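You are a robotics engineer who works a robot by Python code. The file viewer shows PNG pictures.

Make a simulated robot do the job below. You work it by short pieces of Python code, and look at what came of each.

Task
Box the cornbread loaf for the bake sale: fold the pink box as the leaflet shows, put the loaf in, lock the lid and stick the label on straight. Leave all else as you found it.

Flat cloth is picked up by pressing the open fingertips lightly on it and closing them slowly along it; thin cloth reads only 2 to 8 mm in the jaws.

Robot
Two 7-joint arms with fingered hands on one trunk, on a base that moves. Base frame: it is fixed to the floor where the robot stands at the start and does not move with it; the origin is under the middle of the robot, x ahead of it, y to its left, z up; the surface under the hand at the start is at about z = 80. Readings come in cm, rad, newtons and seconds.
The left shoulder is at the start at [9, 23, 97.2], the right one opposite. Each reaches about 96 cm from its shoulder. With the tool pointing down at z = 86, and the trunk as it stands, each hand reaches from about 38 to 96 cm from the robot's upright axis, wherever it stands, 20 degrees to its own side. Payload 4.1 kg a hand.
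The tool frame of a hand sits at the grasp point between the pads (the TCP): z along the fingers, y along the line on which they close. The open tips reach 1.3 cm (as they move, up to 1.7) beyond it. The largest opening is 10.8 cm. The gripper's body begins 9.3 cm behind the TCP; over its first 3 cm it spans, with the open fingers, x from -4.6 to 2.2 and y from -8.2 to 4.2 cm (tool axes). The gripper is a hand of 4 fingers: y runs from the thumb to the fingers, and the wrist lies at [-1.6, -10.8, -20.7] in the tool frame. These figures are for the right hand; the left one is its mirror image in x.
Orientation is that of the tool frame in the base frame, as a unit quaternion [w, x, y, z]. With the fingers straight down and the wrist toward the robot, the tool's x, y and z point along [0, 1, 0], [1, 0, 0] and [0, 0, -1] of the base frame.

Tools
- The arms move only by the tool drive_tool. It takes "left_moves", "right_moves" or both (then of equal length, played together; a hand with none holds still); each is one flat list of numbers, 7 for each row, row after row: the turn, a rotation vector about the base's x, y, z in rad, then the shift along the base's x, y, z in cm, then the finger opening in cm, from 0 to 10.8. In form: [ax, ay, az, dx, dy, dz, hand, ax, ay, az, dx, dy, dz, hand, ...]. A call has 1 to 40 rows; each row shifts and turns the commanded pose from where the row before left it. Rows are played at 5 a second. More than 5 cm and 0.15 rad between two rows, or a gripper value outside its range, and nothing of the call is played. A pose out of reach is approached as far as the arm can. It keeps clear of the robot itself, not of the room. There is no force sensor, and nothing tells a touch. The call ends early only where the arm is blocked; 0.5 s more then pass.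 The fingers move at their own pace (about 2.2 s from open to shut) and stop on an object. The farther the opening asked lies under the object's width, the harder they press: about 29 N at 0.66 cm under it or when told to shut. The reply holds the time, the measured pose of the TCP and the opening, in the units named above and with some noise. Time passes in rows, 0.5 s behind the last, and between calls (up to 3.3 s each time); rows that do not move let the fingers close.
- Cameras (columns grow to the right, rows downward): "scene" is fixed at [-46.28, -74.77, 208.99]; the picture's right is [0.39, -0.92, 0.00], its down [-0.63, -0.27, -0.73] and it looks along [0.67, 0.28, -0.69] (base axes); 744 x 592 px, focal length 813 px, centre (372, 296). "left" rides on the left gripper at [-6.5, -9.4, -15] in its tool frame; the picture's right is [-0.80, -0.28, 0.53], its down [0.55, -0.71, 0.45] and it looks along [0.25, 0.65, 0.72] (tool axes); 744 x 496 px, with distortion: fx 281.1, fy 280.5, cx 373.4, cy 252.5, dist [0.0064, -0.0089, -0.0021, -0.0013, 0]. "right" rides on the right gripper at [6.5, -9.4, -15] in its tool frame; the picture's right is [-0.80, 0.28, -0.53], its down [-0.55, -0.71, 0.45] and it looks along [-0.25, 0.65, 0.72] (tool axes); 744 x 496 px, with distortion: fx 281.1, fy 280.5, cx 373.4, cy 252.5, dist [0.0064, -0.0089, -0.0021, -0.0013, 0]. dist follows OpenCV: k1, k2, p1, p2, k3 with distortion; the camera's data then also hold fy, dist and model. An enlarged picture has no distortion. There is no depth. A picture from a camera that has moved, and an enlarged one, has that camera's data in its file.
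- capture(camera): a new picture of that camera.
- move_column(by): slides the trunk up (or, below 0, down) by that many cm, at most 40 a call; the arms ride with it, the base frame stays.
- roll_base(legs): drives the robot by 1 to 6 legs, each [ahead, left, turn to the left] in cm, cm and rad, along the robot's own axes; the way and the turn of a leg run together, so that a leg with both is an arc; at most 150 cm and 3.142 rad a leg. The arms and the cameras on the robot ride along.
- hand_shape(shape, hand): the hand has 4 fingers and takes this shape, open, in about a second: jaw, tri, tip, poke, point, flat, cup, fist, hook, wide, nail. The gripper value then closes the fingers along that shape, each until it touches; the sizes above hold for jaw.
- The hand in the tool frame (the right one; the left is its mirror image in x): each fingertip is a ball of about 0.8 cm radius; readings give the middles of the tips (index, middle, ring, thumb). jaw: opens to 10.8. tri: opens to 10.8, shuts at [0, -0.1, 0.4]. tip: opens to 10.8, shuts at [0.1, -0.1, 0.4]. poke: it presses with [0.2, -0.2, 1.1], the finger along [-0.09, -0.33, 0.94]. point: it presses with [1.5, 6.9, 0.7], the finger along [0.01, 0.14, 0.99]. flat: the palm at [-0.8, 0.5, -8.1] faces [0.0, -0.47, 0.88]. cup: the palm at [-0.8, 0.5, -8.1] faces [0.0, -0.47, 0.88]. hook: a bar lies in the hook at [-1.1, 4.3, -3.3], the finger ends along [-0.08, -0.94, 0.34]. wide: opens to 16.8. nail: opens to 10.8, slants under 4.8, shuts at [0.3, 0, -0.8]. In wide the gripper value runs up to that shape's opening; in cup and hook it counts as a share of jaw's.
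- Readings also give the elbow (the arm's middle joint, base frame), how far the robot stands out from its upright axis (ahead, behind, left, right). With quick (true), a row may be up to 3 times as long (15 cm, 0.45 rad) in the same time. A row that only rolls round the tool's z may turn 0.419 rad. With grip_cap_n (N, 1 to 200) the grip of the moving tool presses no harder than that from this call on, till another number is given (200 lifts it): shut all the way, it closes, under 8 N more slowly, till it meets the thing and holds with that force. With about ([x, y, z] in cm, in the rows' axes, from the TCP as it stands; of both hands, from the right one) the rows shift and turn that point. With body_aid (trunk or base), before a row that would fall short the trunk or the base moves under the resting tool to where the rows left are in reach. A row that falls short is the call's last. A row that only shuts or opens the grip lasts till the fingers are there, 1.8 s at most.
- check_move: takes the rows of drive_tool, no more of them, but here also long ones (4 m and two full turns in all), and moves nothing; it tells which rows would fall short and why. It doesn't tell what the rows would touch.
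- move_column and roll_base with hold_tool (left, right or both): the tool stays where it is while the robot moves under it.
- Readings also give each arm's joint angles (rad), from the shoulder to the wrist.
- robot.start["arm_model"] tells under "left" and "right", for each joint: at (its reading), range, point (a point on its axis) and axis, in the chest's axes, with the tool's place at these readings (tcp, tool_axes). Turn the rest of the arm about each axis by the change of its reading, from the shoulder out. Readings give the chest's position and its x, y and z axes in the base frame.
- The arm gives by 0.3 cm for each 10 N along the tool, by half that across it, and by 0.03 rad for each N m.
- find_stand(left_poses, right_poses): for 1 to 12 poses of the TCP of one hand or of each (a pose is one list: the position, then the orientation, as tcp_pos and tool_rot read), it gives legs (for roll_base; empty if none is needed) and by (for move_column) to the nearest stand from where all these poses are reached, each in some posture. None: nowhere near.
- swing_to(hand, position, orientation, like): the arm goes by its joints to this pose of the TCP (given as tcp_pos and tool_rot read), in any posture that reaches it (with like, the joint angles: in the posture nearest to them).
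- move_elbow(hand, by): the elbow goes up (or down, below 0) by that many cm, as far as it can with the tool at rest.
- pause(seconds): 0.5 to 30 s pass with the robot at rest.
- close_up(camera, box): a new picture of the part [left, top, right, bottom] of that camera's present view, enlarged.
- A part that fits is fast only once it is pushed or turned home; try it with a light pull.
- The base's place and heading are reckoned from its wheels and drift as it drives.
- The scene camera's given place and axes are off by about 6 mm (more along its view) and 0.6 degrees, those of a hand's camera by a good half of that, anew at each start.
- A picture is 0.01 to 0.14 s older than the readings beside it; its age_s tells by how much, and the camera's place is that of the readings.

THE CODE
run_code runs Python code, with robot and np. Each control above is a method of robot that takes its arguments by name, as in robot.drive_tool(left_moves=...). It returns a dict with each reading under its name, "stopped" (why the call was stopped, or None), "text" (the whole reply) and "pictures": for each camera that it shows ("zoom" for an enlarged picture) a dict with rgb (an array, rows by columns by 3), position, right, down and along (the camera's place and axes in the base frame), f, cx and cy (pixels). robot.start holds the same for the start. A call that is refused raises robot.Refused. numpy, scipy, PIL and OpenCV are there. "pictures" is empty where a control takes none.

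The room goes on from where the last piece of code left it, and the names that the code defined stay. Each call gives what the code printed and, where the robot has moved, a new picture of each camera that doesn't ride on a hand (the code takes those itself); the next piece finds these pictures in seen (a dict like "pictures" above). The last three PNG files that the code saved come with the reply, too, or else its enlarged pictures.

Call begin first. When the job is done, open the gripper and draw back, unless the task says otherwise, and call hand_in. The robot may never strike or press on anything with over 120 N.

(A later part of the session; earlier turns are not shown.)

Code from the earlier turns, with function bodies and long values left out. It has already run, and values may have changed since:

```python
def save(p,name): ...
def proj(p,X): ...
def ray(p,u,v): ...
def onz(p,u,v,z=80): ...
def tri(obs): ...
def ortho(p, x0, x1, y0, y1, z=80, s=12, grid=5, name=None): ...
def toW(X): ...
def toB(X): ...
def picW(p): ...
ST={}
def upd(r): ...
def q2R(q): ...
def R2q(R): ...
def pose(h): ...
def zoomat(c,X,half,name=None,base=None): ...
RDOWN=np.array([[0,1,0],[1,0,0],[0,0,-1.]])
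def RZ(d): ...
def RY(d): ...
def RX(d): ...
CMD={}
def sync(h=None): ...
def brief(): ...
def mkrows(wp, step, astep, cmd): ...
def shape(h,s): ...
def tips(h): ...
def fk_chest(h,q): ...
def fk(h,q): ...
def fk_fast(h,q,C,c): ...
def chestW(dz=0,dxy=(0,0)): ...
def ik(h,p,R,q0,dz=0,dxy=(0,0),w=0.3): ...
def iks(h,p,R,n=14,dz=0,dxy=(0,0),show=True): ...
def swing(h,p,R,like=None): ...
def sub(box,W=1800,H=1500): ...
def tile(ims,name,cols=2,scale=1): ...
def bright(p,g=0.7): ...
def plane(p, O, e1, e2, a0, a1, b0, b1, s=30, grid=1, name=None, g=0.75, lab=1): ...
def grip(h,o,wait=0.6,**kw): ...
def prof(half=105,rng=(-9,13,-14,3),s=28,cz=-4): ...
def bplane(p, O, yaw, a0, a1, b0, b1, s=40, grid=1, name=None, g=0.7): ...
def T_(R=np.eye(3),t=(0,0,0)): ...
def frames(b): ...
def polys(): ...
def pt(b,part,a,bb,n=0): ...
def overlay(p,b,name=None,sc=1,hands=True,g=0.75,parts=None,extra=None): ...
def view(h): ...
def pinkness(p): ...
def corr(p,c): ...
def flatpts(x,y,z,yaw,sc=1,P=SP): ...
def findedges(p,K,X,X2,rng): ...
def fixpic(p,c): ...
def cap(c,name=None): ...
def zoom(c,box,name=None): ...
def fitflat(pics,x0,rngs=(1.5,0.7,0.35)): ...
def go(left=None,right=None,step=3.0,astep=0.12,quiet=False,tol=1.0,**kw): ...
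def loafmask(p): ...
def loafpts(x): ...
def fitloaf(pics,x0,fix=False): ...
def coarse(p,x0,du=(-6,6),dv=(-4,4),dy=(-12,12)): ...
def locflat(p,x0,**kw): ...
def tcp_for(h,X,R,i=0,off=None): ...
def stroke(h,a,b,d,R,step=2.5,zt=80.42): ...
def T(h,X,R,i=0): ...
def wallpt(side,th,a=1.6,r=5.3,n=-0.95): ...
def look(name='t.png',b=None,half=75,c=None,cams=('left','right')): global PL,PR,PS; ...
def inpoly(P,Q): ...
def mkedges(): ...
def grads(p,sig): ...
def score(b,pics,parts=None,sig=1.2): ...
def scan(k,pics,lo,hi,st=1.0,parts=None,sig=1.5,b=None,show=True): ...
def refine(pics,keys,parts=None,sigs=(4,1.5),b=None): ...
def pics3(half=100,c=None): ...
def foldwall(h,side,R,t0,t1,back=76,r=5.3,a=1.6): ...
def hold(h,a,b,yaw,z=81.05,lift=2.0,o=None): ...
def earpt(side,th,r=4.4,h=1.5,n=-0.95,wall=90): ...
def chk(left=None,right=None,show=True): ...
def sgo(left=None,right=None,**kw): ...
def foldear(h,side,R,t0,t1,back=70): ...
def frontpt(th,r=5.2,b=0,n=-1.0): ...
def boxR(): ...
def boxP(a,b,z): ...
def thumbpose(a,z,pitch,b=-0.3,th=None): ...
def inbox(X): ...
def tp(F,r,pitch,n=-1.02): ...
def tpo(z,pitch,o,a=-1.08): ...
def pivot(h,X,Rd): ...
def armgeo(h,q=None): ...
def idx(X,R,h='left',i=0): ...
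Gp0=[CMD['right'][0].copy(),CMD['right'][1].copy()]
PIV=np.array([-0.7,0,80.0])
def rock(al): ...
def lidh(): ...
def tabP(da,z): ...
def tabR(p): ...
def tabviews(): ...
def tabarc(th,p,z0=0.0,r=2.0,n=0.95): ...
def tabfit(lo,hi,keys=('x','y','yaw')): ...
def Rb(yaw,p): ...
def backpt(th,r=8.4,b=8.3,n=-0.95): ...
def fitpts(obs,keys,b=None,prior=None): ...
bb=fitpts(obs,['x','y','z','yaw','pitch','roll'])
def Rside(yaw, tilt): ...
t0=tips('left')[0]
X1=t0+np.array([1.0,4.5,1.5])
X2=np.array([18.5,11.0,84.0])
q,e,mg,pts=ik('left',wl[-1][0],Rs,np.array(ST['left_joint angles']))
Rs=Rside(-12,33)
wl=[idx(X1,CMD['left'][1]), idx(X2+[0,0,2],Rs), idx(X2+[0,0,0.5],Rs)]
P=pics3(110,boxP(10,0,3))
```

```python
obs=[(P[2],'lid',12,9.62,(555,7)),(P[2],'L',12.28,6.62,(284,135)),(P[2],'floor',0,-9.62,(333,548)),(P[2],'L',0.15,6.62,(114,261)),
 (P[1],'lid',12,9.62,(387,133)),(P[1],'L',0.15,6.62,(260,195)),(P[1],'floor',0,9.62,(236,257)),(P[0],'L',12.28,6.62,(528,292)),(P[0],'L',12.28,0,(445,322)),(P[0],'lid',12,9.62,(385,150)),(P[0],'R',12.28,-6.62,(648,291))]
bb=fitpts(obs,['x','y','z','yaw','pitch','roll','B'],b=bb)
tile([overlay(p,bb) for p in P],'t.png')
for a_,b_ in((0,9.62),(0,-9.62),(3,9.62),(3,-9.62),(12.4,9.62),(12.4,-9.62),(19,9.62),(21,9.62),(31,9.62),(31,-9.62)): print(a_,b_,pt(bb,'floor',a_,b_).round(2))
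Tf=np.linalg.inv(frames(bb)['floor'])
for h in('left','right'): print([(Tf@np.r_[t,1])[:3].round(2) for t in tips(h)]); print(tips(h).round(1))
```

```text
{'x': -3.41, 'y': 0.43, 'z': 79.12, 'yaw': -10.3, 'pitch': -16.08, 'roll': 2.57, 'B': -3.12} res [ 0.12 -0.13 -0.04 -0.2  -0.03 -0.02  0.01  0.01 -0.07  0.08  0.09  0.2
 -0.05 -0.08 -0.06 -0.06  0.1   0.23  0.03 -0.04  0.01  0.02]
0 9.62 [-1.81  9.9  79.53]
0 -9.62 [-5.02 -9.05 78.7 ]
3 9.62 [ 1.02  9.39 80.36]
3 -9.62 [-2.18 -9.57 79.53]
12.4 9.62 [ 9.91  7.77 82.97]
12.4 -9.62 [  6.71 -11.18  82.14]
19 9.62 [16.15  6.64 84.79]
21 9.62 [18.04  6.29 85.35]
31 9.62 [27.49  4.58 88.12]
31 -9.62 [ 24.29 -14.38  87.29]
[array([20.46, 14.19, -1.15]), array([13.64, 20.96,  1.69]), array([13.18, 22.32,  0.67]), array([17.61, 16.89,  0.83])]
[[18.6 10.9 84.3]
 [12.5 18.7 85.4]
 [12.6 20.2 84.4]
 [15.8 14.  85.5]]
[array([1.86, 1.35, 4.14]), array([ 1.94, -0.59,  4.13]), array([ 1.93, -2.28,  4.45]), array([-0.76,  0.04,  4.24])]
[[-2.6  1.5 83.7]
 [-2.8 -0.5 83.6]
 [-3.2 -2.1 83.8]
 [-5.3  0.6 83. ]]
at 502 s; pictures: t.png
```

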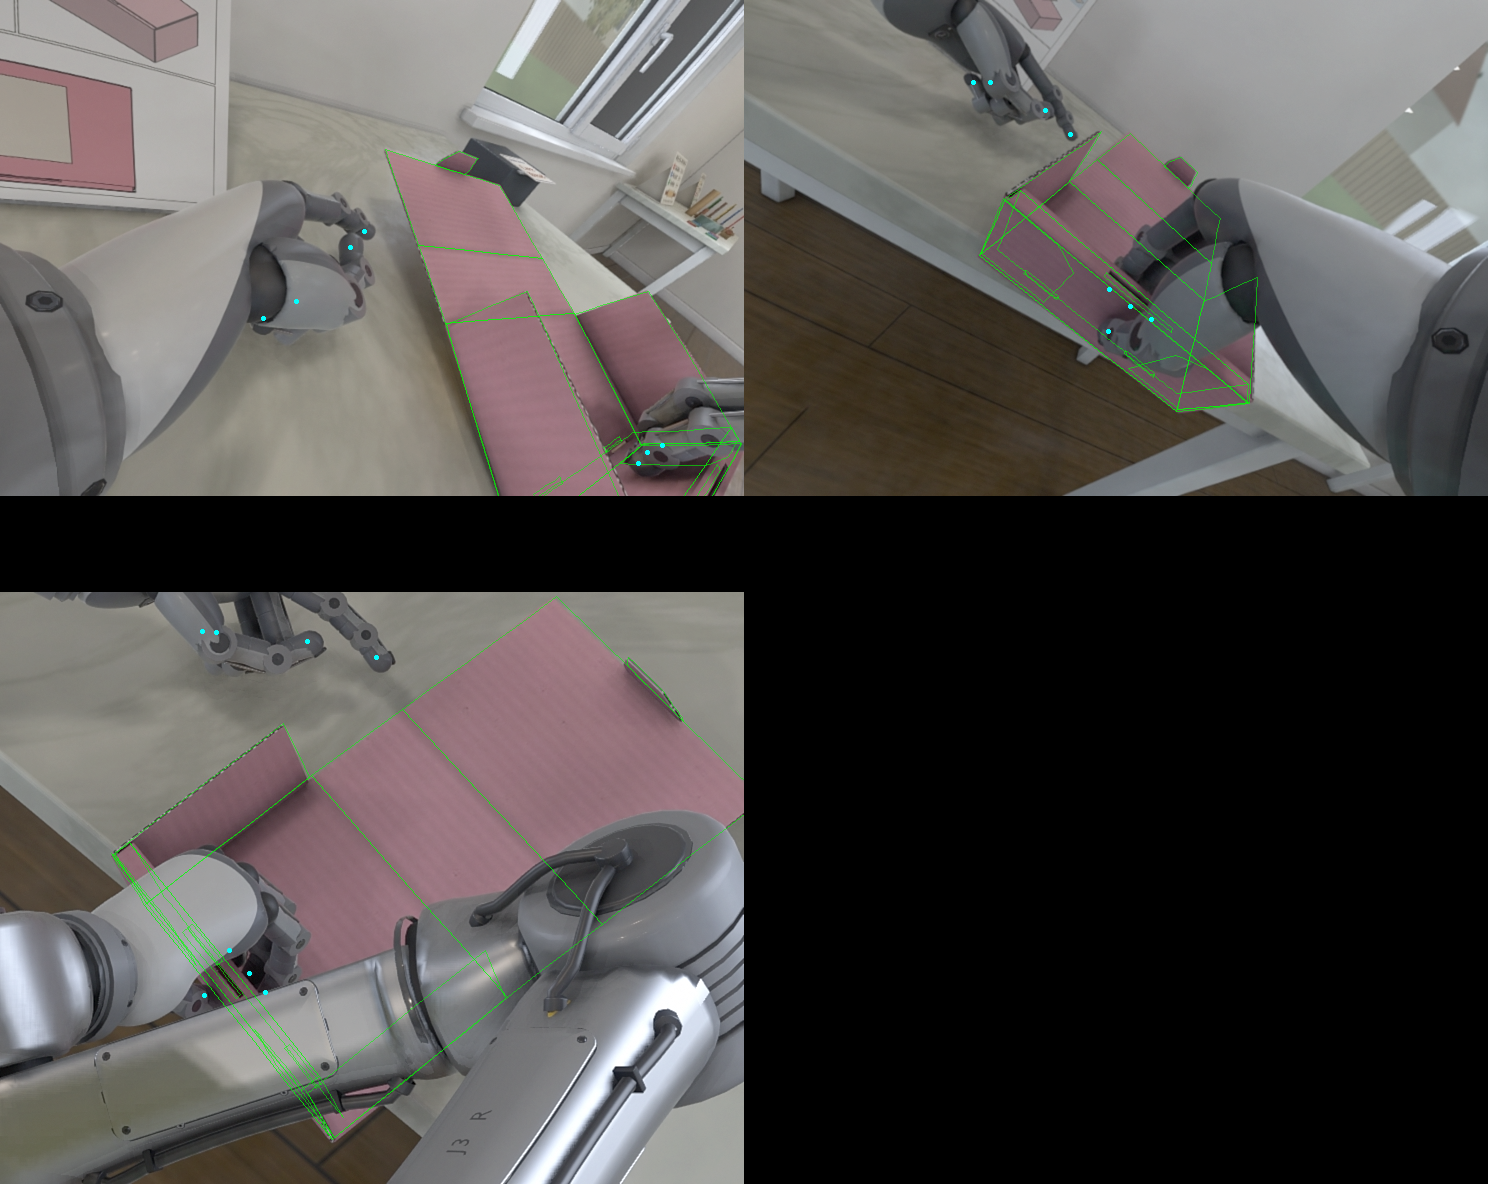

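```python
Rs2=Rside(-10,30)@RZ(18); print(Rs2.round(2))
sgo(right=[rock(22)],step=1,astep=0.05,quiet=True)
Xo=pt(bb,'floor',20.3,12.5); Xo[2]=83.4
Xi=pt(bb,'floor',20.3,7.6); Xi[2]=83.2
print(Xo,Xi)
sgo(left=[idx(Xo+[0,1,0.8],Rs2),idx(Xo,Rs2)],step=1.5,astep=0.1)
P=pics3(110,boxP(10,0,3))
b2=dict(bb); b2['pitch']-=4; b2['x']+=0.1; b2['z']-=0.2
refine(P,['x','y','z','yaw','pitch','roll'],b=b2,sigs=(5,2))
print(pt(b2,'lid',1,9.62))
tile([overlay(p,b2,extra=[Xi]) for p in P],'t.png')
```

```text
[[ 0.39  0.91 -0.15]
 [ 0.41 -0.32 -0.85]
 [-0.82  0.27 -0.5 ]]
[17.85667416  9.25161861 83.4       ] [17.04124046  4.42454743 83.2       ]
left tcp [12.29 12.14 80.83] err [0.06 0.21 0.53] rot err [ 1.1 -1.3  0.4] open 10.36 point q [ 0.46  1.04 -0.57  1.55  2.41 -0.73 -0.42] elb [-26.  41.  98.]
right tcp [-4.13  0.4  83.49] err [-0.03 -0.34  0.17] rot err [0.  0.3 0.4] open 1.19 jaw q [ 1.54  0.09 -1.88  2.13  0.52 -1.97  2.5 ] elb [ -3. -27. 111.]
{'x': -3.5, 'y': 0.25, 'z': 79.25, 'yaw': -10.03, 'pitch': -19.16, 'roll': 3.07}
[16.9758007   6.40196625 85.9783479 ]
at 504 s; pictures: scene, t.png
```

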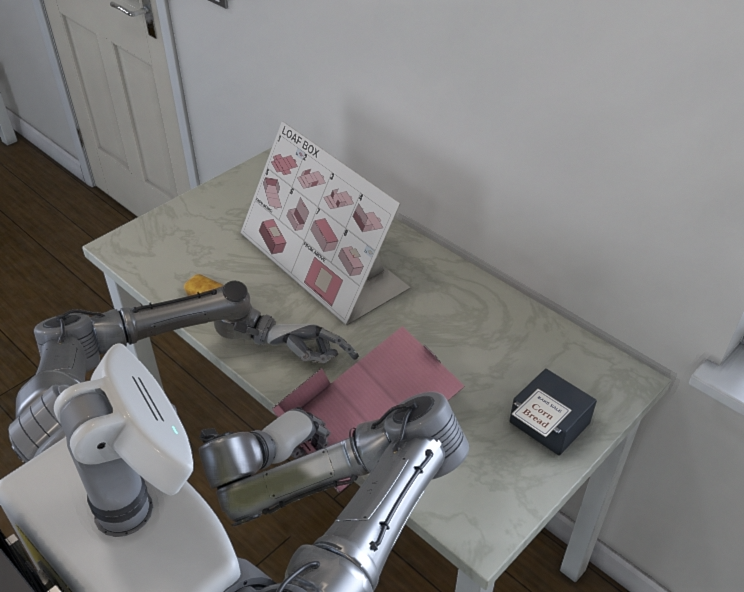

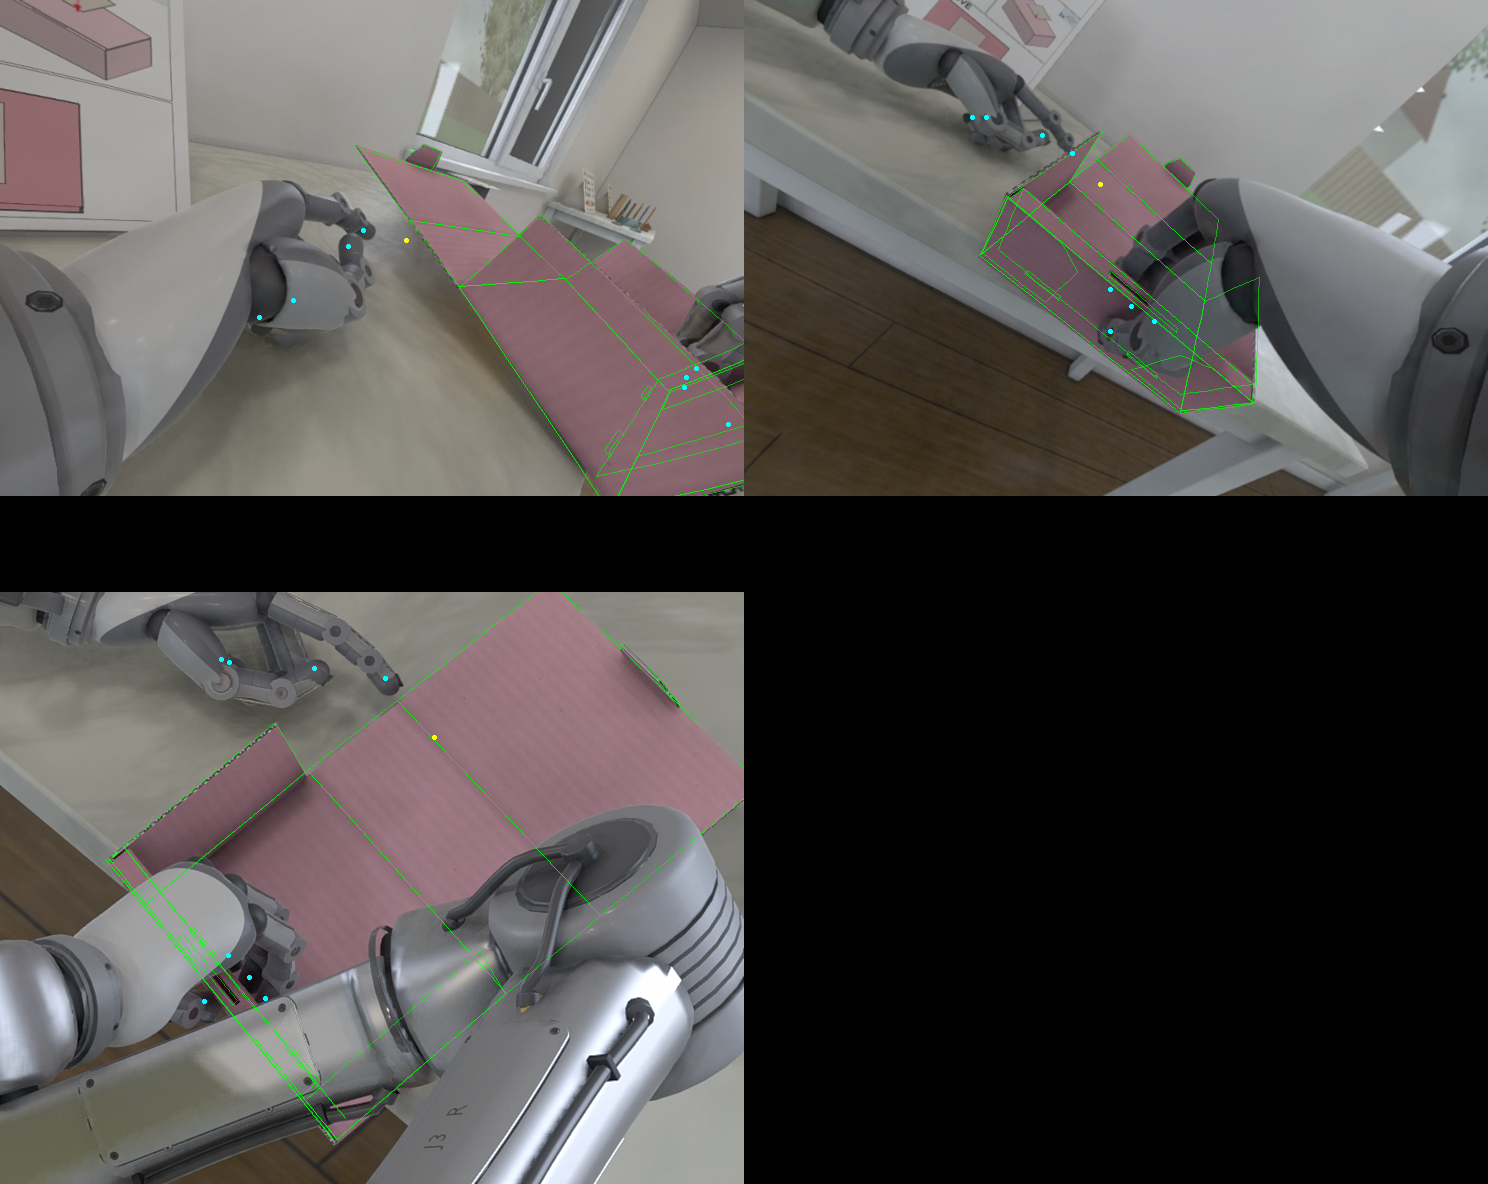

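```python
Rs2=Rside(-10,30)@RZ(-18); print(Rs2.round(2))
sgo(left=[(CMD['left'][0]+[0,0.7,1.5],None),idx(Xo+[0,0.7,1.0],Rs2),idx(Xo+[0,0,0.2],Rs2)],step=1.5,astep=0.1)
print(tips('left').round(1))
P=pics3(110,boxP(10,0,3))
tile([overlay(p,b2,extra=[Xi]) for p in P],'t.png')
```

```text
[[-0.22  0.96 -0.15]
 [ 0.52 -0.01 -0.85]
 [-0.82 -0.27 -0.5 ]]
left tcp [10.71  9.7  84.02] err [-0.25 -0.33 -0.12] rot err [-0.2 -0.1 -0.2] open 10.36 point q [ 1.03  1.36 -1.43  1.96  2.02 -0.19  0.77] elb [-22.  44. 114.]
right tcp [-4.18  0.65 83.5 ] err [-0.08 -0.09  0.18] rot err [ 0.3 -0.   0.3] open 1.01 jaw q [ 1.54  0.09 -1.88  2.14  0.52 -1.98  2.5 ] elb [ -3. -27. 111.]
[[17.6  8.9 83.5]
 [10.7 15.5 86.4]
 [10.2 16.7 85.4]
 [14.7 11.5 85.5]]
at 507 s; pictures: scene, t.png
```

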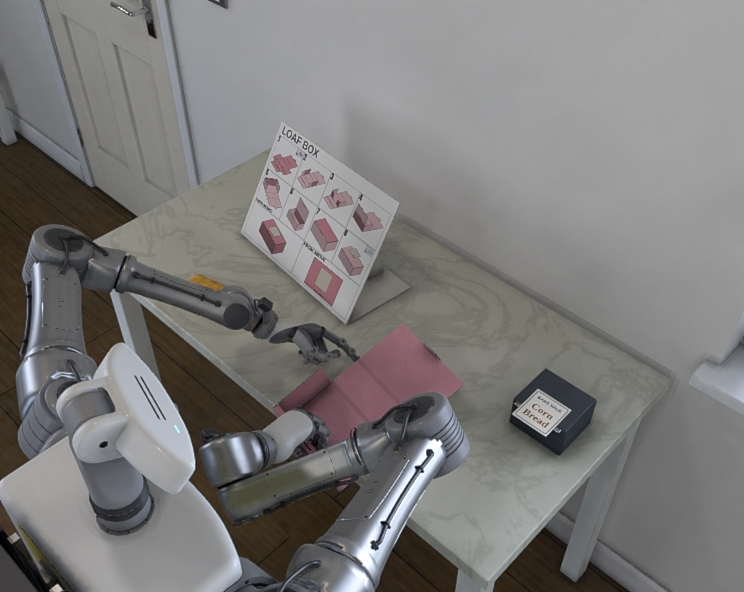

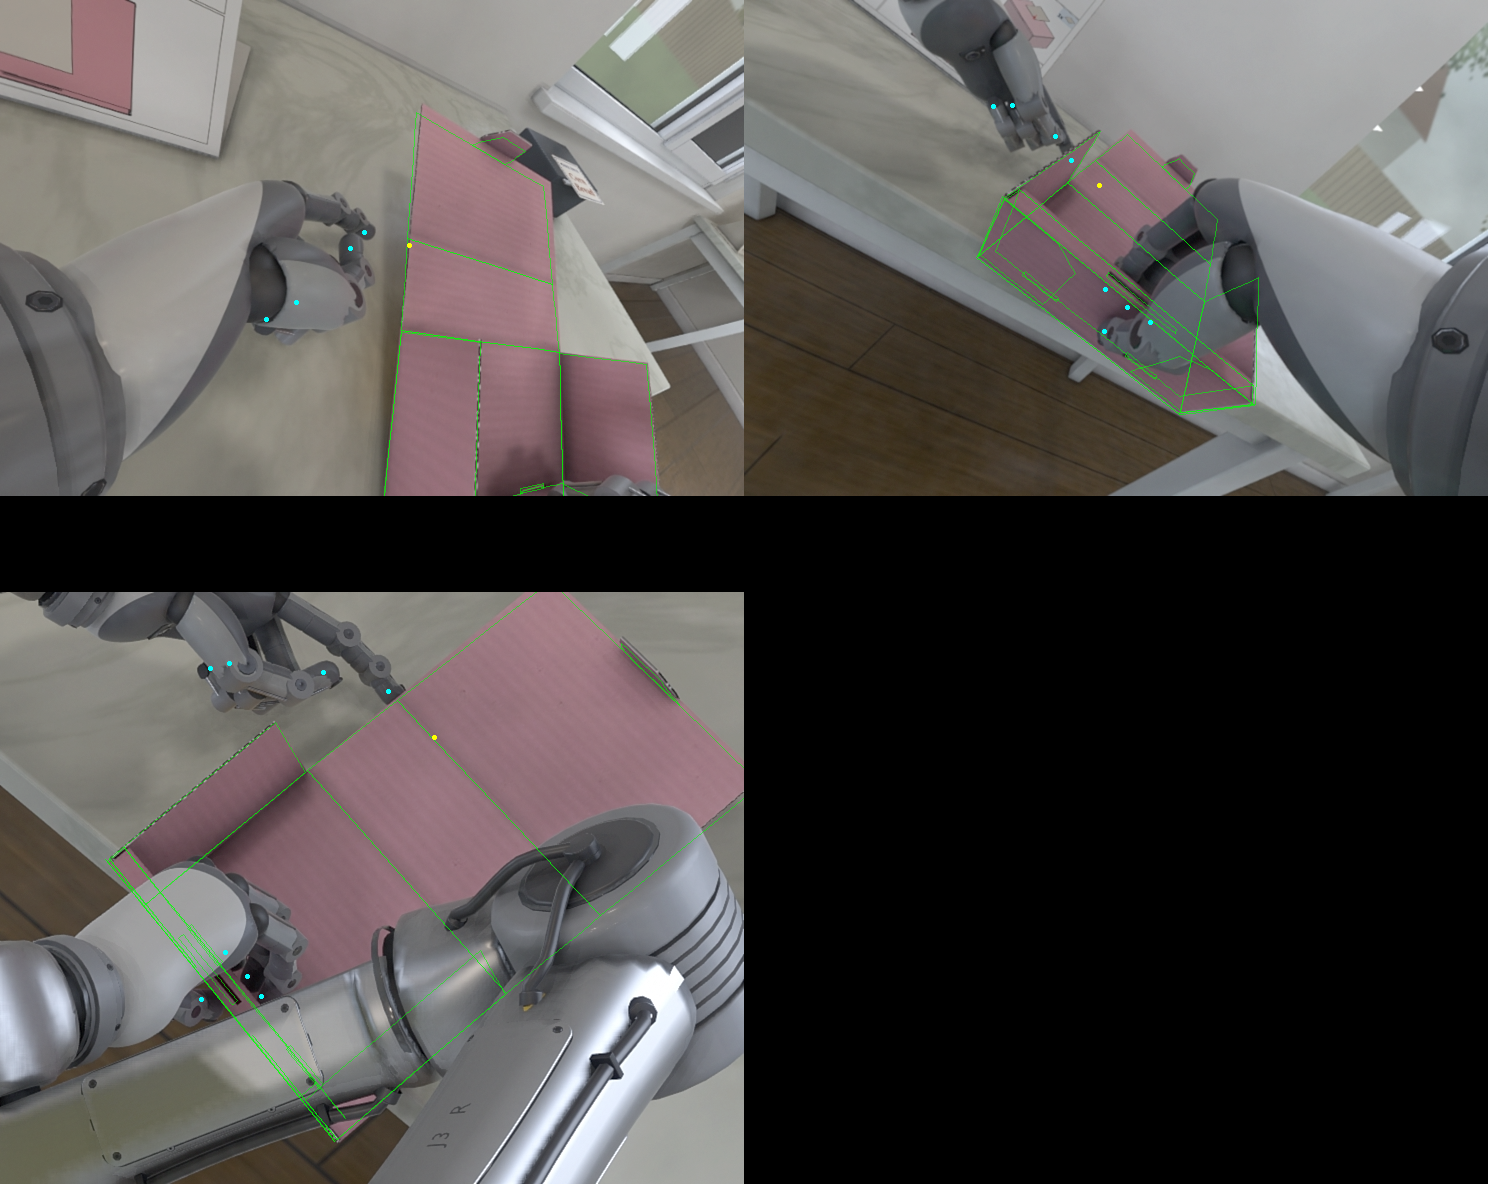

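```python
Rs3=Rside(-35,30)@RZ(-18)
Xi=pt(b2,'lid',1.2,7.7); Xi[2]=83.4; Xo=pt(b2,'lid',1.2,12.3); Xo[2]=83.5
wl=[idx(Xo,Rs3),idx(Xi,Rs3)]
q,e,mg,pts=ik('left',wl[-1][0],Rs3,np.array(ST['left_joint angles'])); print(q.round(2),e,mg,{k:v.round(1) for k,v in armgeo('left',q).items()})
sgo(left=wl,step=1.2,astep=0.1)
Tf=np.linalg.inv(frames(b2)['floor']); print([(Tf@np.r_[t,1])[:3].round(2) for t in tips('left')])
P=pics3(110,boxP(10,0,3))
tile([overlay(p,b2,extra=[Xi]) for p in P],'t.png')
```

```text
[ 0.59  0.93 -0.49  1.63  1.88 -1.15  0.45] 0.0040627946882068845 0.8599604492727826 {'wrist': array([11.9, 28.2, 95.8]), 'fore': array([  9. ,  24.6, 100.5]), 'cap': array([  7.2,  22.4, 103.3]), 'top': array([13.9, 30.7, 92.7]), 'j5': array([-10.3,  35.5,  96.8]), 'elbow': array([-21. ,  38.3,  96.5])}
left tcp [10.79  7.82 83.94] err [-0.15 -0.27  0.  ] rot err [-0.2  0.2 -0.2] open 10.36 point q [ 0.9   1.16 -1.04  1.62  2.3  -0.84  0.24] elb [-18.  41. 107.]
right tcp [-4.16  0.63 83.49] err [-0.06 -0.11  0.17] rot err [ 0.3 -0.   0.3] open 1.02 jaw q [ 1.54  0.09 -1.87  2.15  0.52 -1.98  2.5 ] elb [ -3. -27. 110.]
[array([19.5 ,  7.26, -2.78]), array([15.74, 15.66,  1.19]), array([15.28, 16.93,  0.25]), array([18.16, 10.67, -0.35])]
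at 509 s; pictures: scene, t.png
```

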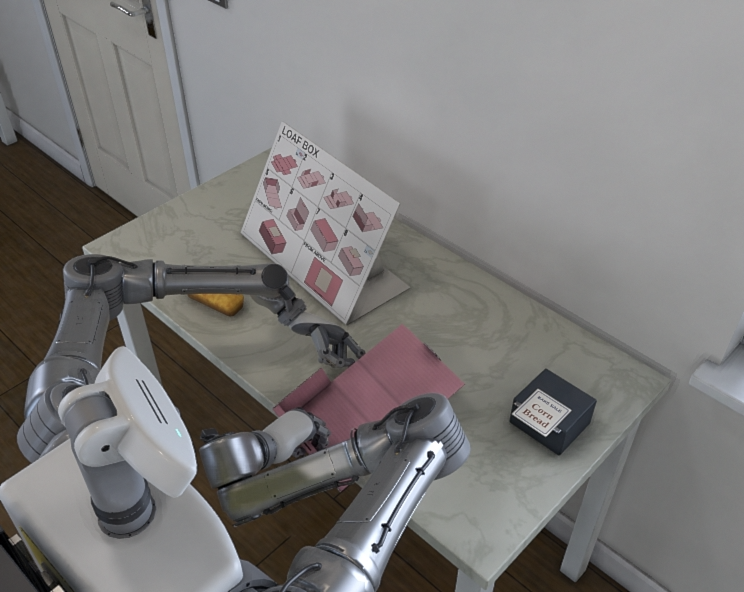

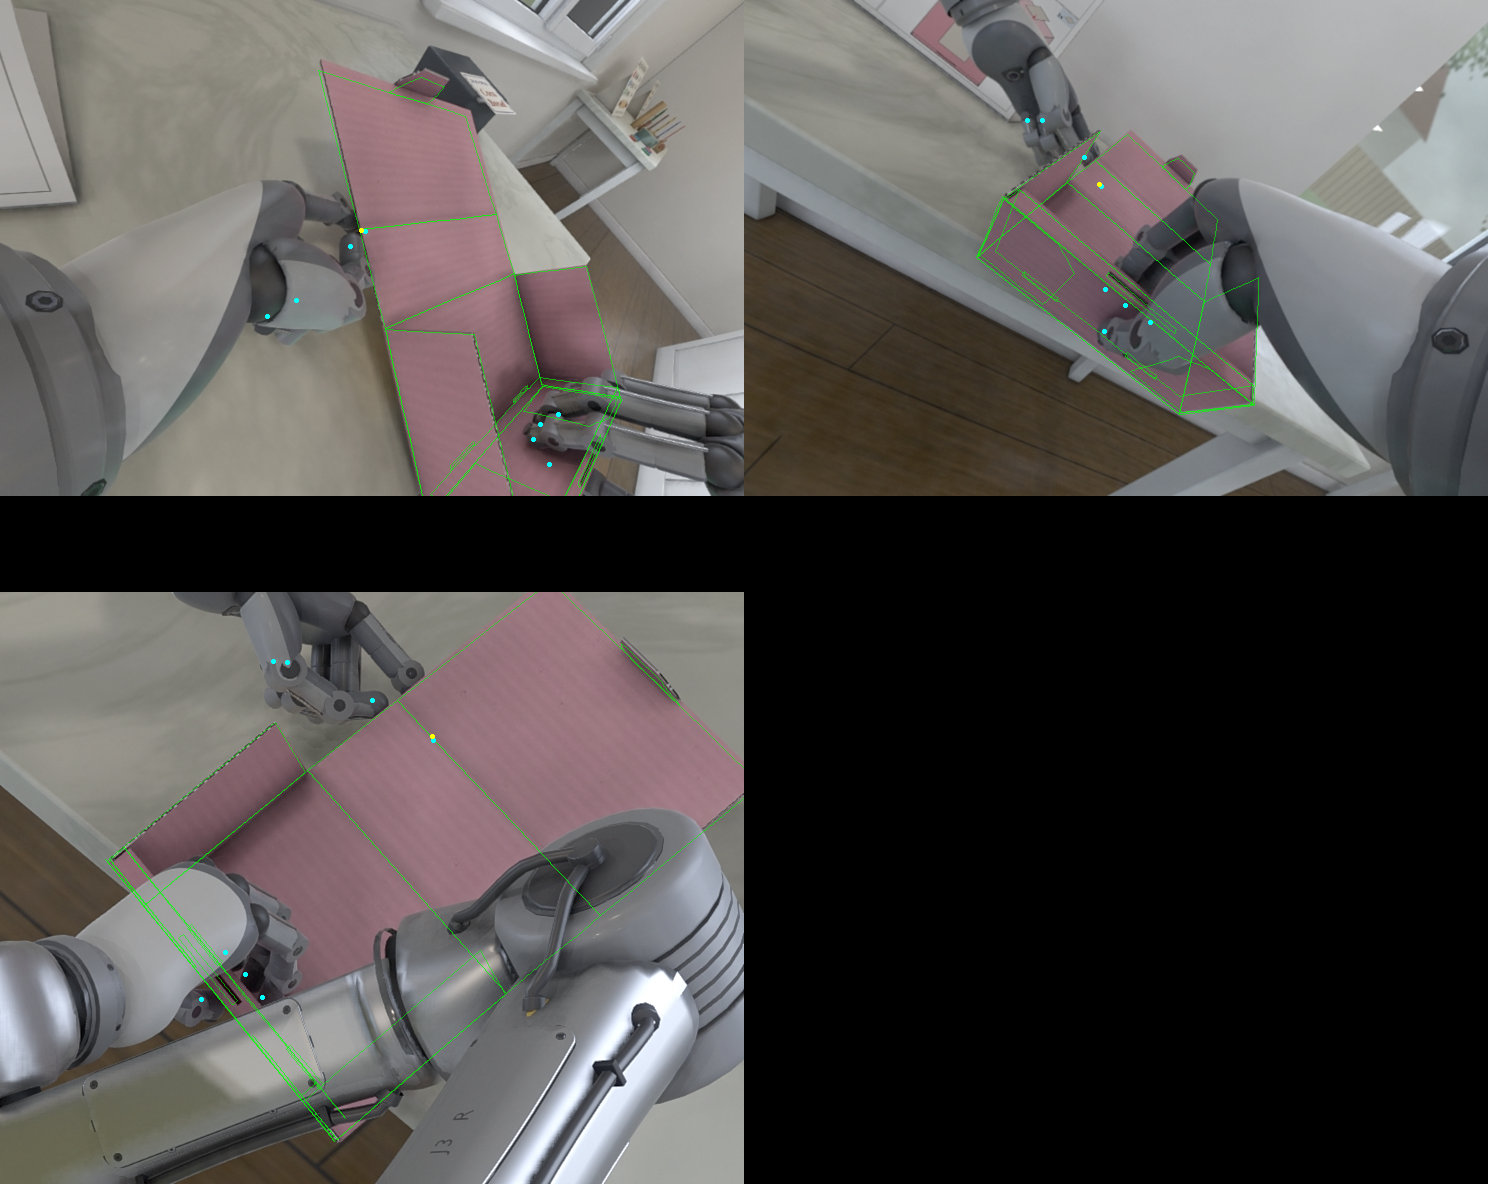

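```python
sgo(left=[(CMD['left'][0]+[0.2,0.45,0.0],None)],quiet=True)
sgo(right=[rock(14),rock(7),rock(0)],step=0.8,astep=0.05)
P=pics3(110,boxP(10,0,3))
b3=dict(b2); b3['pitch']=-14; b3['B']=3; b3['z']=79.5
refine(P,['x','y','z','yaw','pitch','roll','B'],b=b3,sigs=(5,2))
tile([overlay(p,b3) for p in P],'t.png')
Tf=np.linalg.inv(frames(b3)['floor'])
for h in('left','right'): print([(Tf@np.r_[t,1])[:3].round(2) for t in tips(h)])
```

```text
left tcp [10.99  8.16 83.82] err [-0.14 -0.38 -0.12] rot err [ 0.1  0.2 -0.1] open 0.0 point q [ 0.9   1.15 -1.03  1.6   2.31 -0.86  0.23] elb [-19.  40. 107.]
right tcp [-2.69  0.51 84.58] err [-0.07 -0.23  0.23] rot err [ 0.2 -0.5 -0.1] open 1.13 jaw q [ 1.53  0.25 -1.64  2.12  0.81 -1.71  2.27] elb [ -2. -32. 112.]
{'x': -2.83, 'y': 0.33, 'z': 79.81, 'yaw': -9.26, 'pitch': -13.62, 'roll': 4.59, 'B': 4.85}
[array([19.03,  7.09, -1.68]), array([15.02, 15.73,  1.72]), array([14.66, 16.98,  0.71]), array([17.54, 10.69,  0.54])]
[array([2.22, 1.55, 3.87]), array([ 2.34, -0.32,  4.03]), array([ 2.29, -1.95,  4.56]), array([-0.35,  0.42,  4.59])]
at 512 s; pictures: scene, t.png
```

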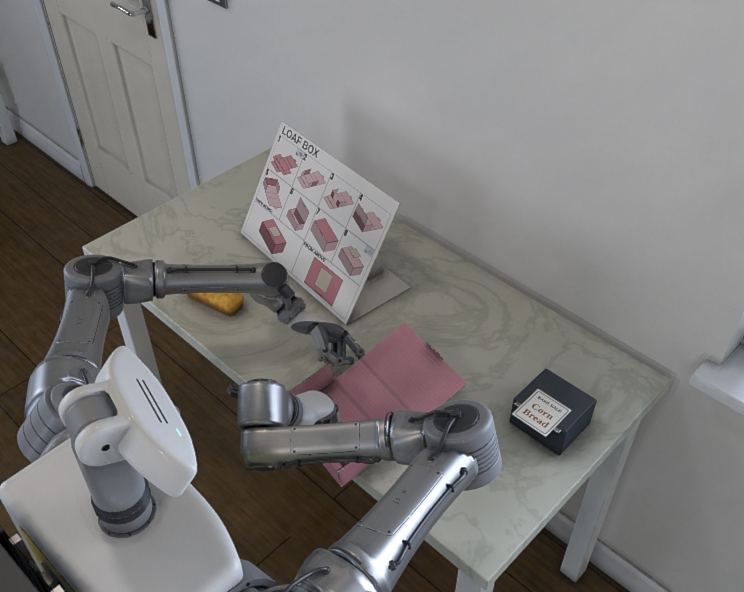

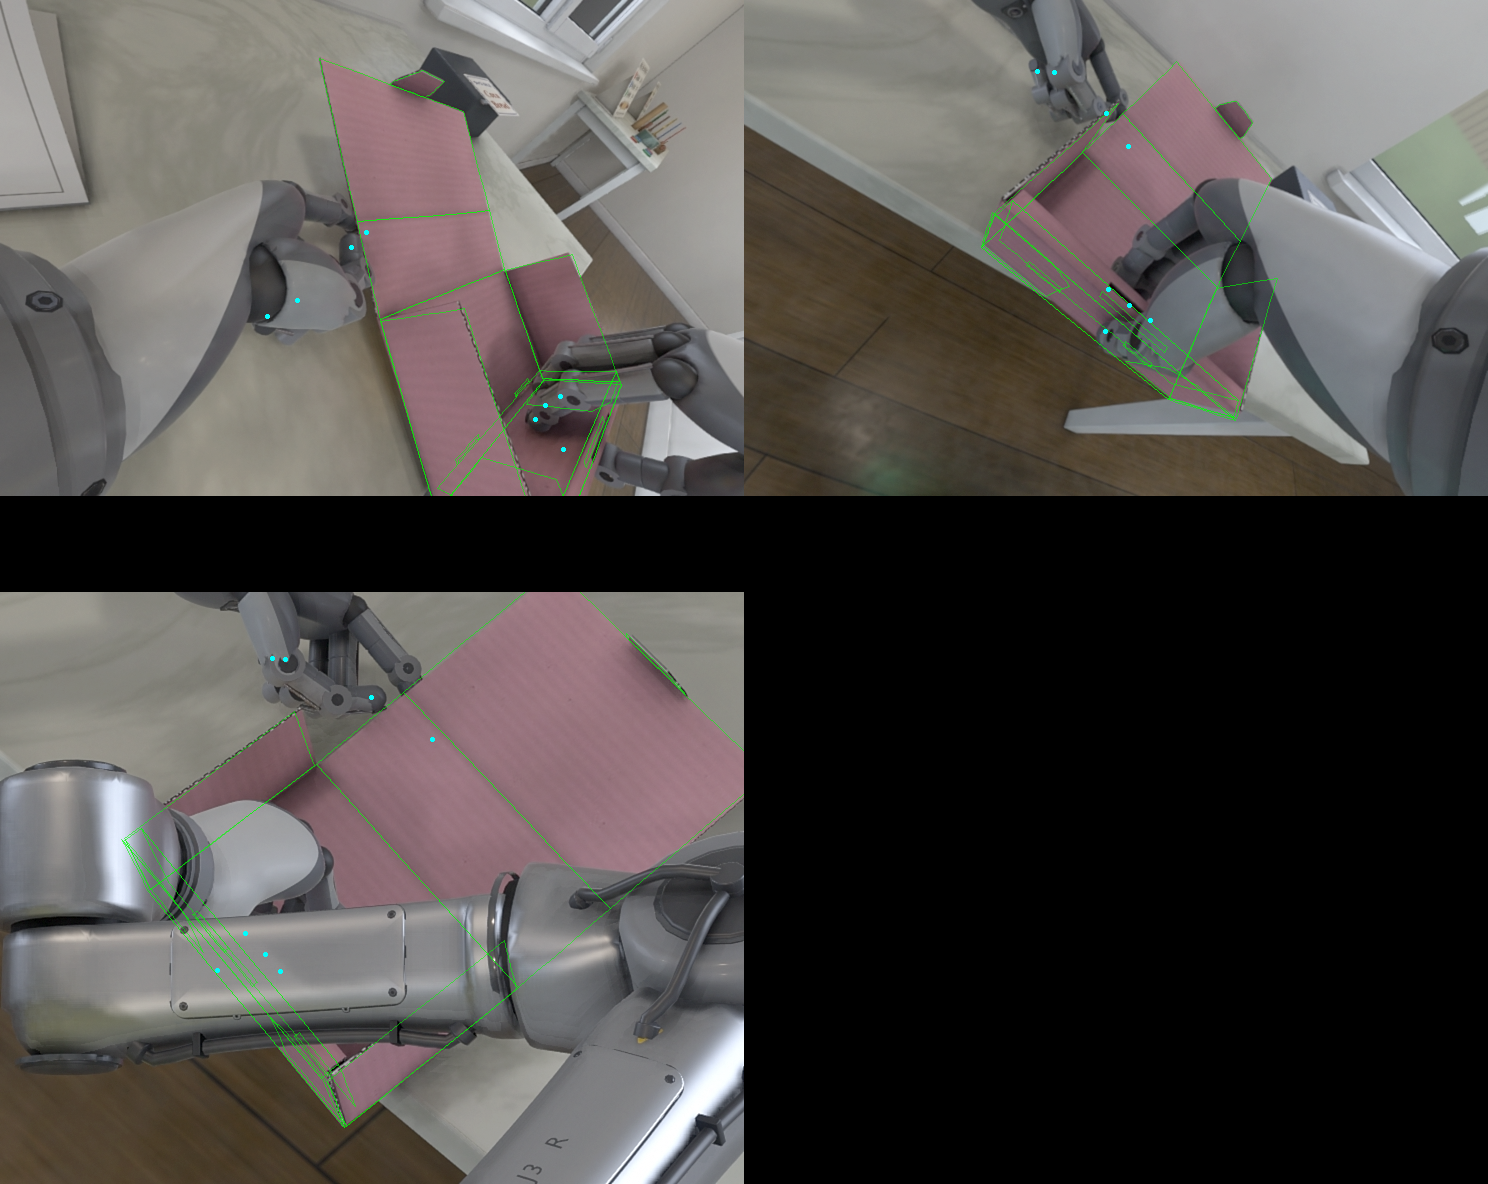

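```python
Rh=RZ(-7)@RDOWN
p0=CMD['right'][0].copy()
sgo(right=[(p0,None,1.6),(p0+[0.3,0,0],None,3.0),(p0+[1.0,-0.1,0],None,5.0),(p0+[1.7,-0.2,0],Rh,7.0),(p0+[2.4,-0.3,0],Rh,8.5),(None,None,8.5),(None,None,8.5)],quiet=True)
p1=CMD['right'][0].copy()
print(tips('right').round(1))
P=pics3(110,boxP(10,0,3))
b4=dict(b3)
refine(P,['x','y','z','yaw','pitch','roll','B'],b=b4,sigs=(5,2))
tile([overlay(p,b4) for p in P],'t.png')
Tf=np.linalg.inv(frames(b4)['floor'])
for h in('left','right'): print([(Tf@np.r_[t,1])[:3].round(2) for t in tips(h)])
```

```text
[[ 4.7  0.4 84.2]
 [ 4.4 -1.4 84.2]
 [ 4.4 -3.2 84.5]
 [-5.   0.2 84.3]]
{'x': -1.44, 'y': 0.01, 'z': 80.02, 'yaw': -17.22, 'pitch': -10.63, 'roll': 3.95, 'B': 12.71}
[array([16.45,  9.58, -0.49]), array([11.16, 17.45,  3.01]), array([10.67, 18.68,  2.03]), array([14.39, 12.86,  1.78])]
[array([6.45, 2.38, 2.89]), array([6.7 , 0.58, 2.93]), array([ 7.22, -1.14,  3.33]), array([-2.58, -0.53,  4.9 ])]
at 515 s; pictures: scene, t.png
```

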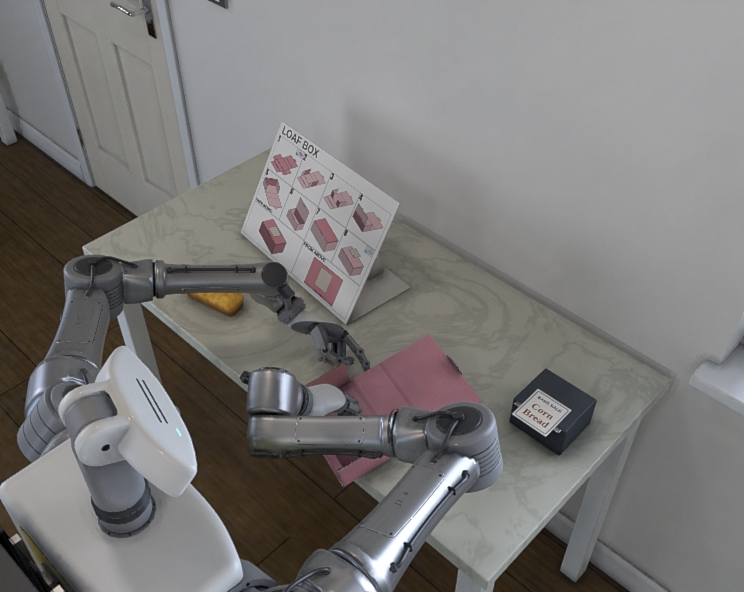

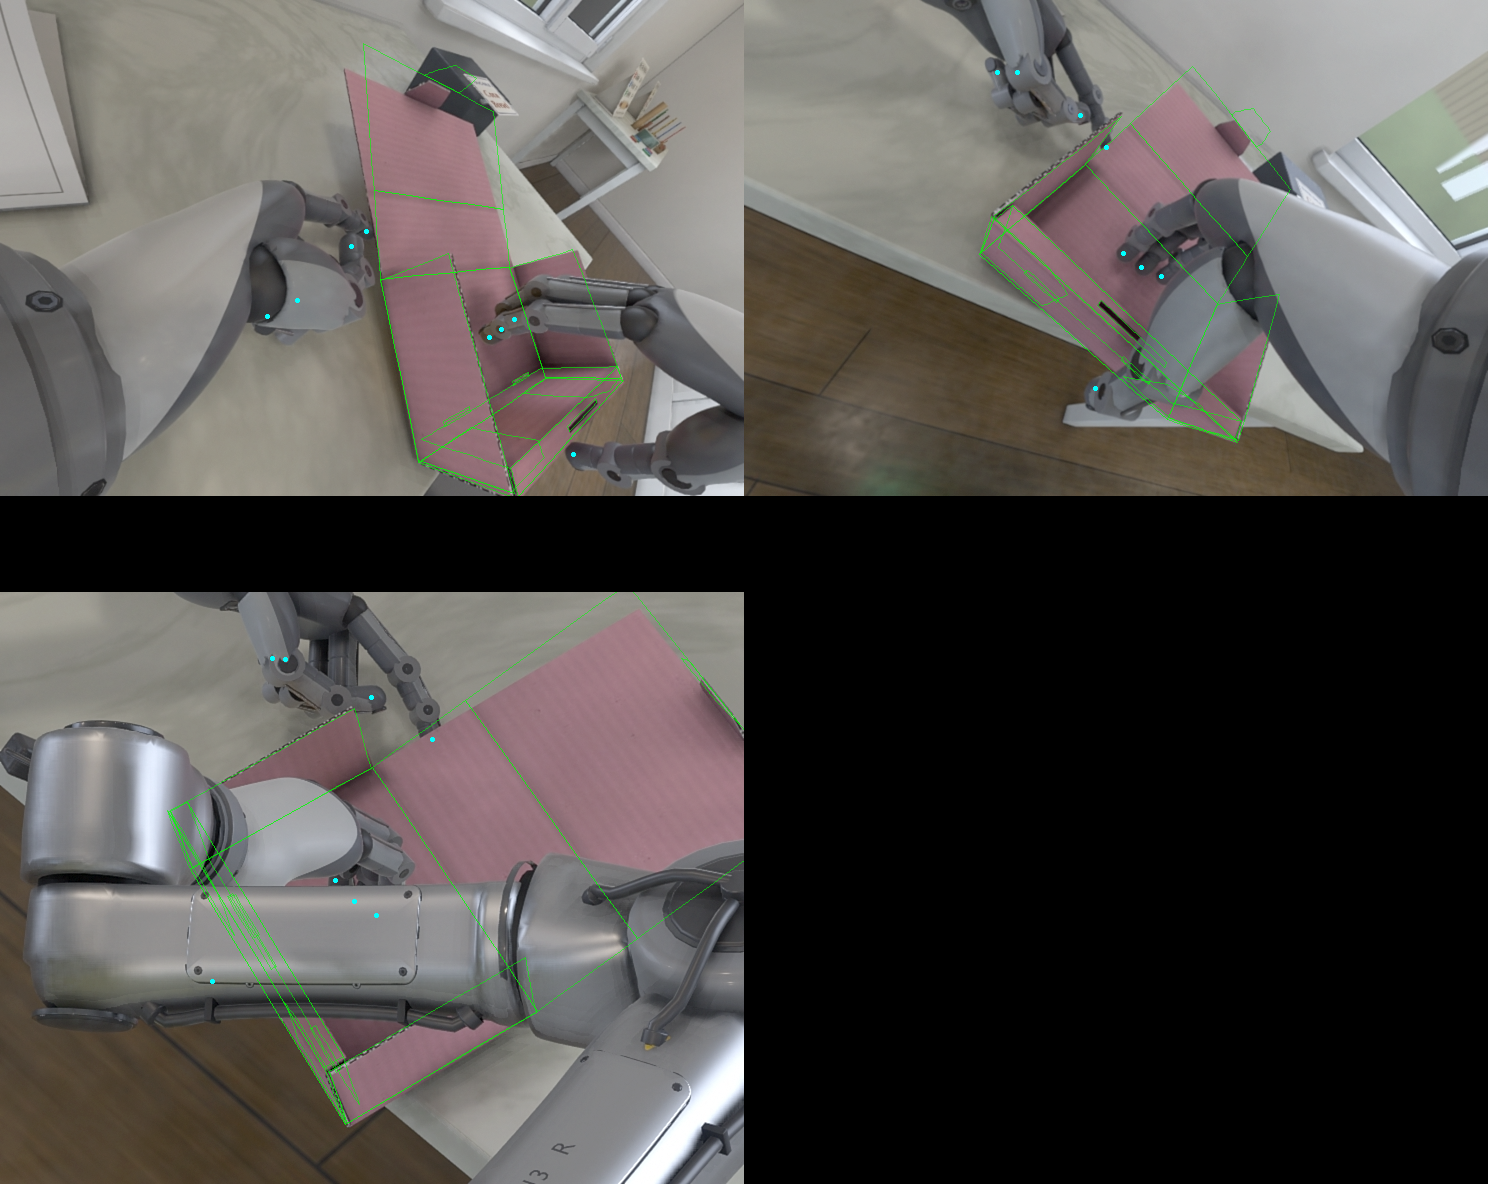

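```python
b4['B']=4
Rh=RZ(-14)@RDOWN
c=pt(b4,'floor',3.3,0.8); 
sgo(right=[([c[0],c[1],84.3],Rh),([c[0],c[1],83.1],Rh)],step=1,quiet=True)
Xt=pt(b4,'floor',19.3,7.9); Xt[2]=82.9
print(Xt,tips('left')[0])
Rs4=Rside(-42,28)@RZ(-18)
sgo(left=[idx(Xt,Rs4)],right=[([c[0],c[1],81.05],Rh)],step=0.7)
P=pics3(110,boxP(10,0,3))
b5=dict(b4); b5.update(pitch=0,roll=0,z=80.15,B=30)
refine(P,['x','y','yaw'],b=b5,parts=['floor','L','R','F','rim'],sigs=(5,2))
scan('B',P,-2,70,1,b=b5)
tile([overlay(p,b5) for p in P],'t.png')
Tf=np.linalg.inv(frames(b5)['floor'])
for h in('left','right'): print([(Tf@np.r_[t,1])[:3].round(2) for t in tips(h)])
```

```text
[18.92045344  1.95340705 82.9       ] [16.81673291  4.39995363 83.23431602]
left tcp [13.29  6.17 83.47] err [-0.29 -0.21 -0.02] rot err [-0.  -0.1 -0.1] open 0.0 point q [ 0.94  0.99 -1.    1.38  2.32 -1.05  0.12] elb [-14.  36. 105.]
right tcp [ 1.74 -0.36 81.23] err [-0.15 -0.18  0.18] rot err [ 0.1 -0.6  0.2] open 8.45 jaw q [ 1.46  0.22 -1.65  1.94  0.82 -1.73  2.33] elb [ -2. -32. 110.]
{'x': -1.22, 'y': -0.19, 'yaw': -21.75}
B 0.0 peak/median 2.12
[array([17.72,  9.14,  2.75]), array([12.11, 17.07,  5.54]), array([11.84, 18.35,  4.54]), array([15.38, 12.41,  4.73])]
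[array([7.65, 2.51, 0.79]), array([7.95, 0.66, 0.74]), array([ 8.19, -1.08,  1.08]), array([-2.08, -0.35,  0.73])]
at 518 s; pictures: scene, t.png
```

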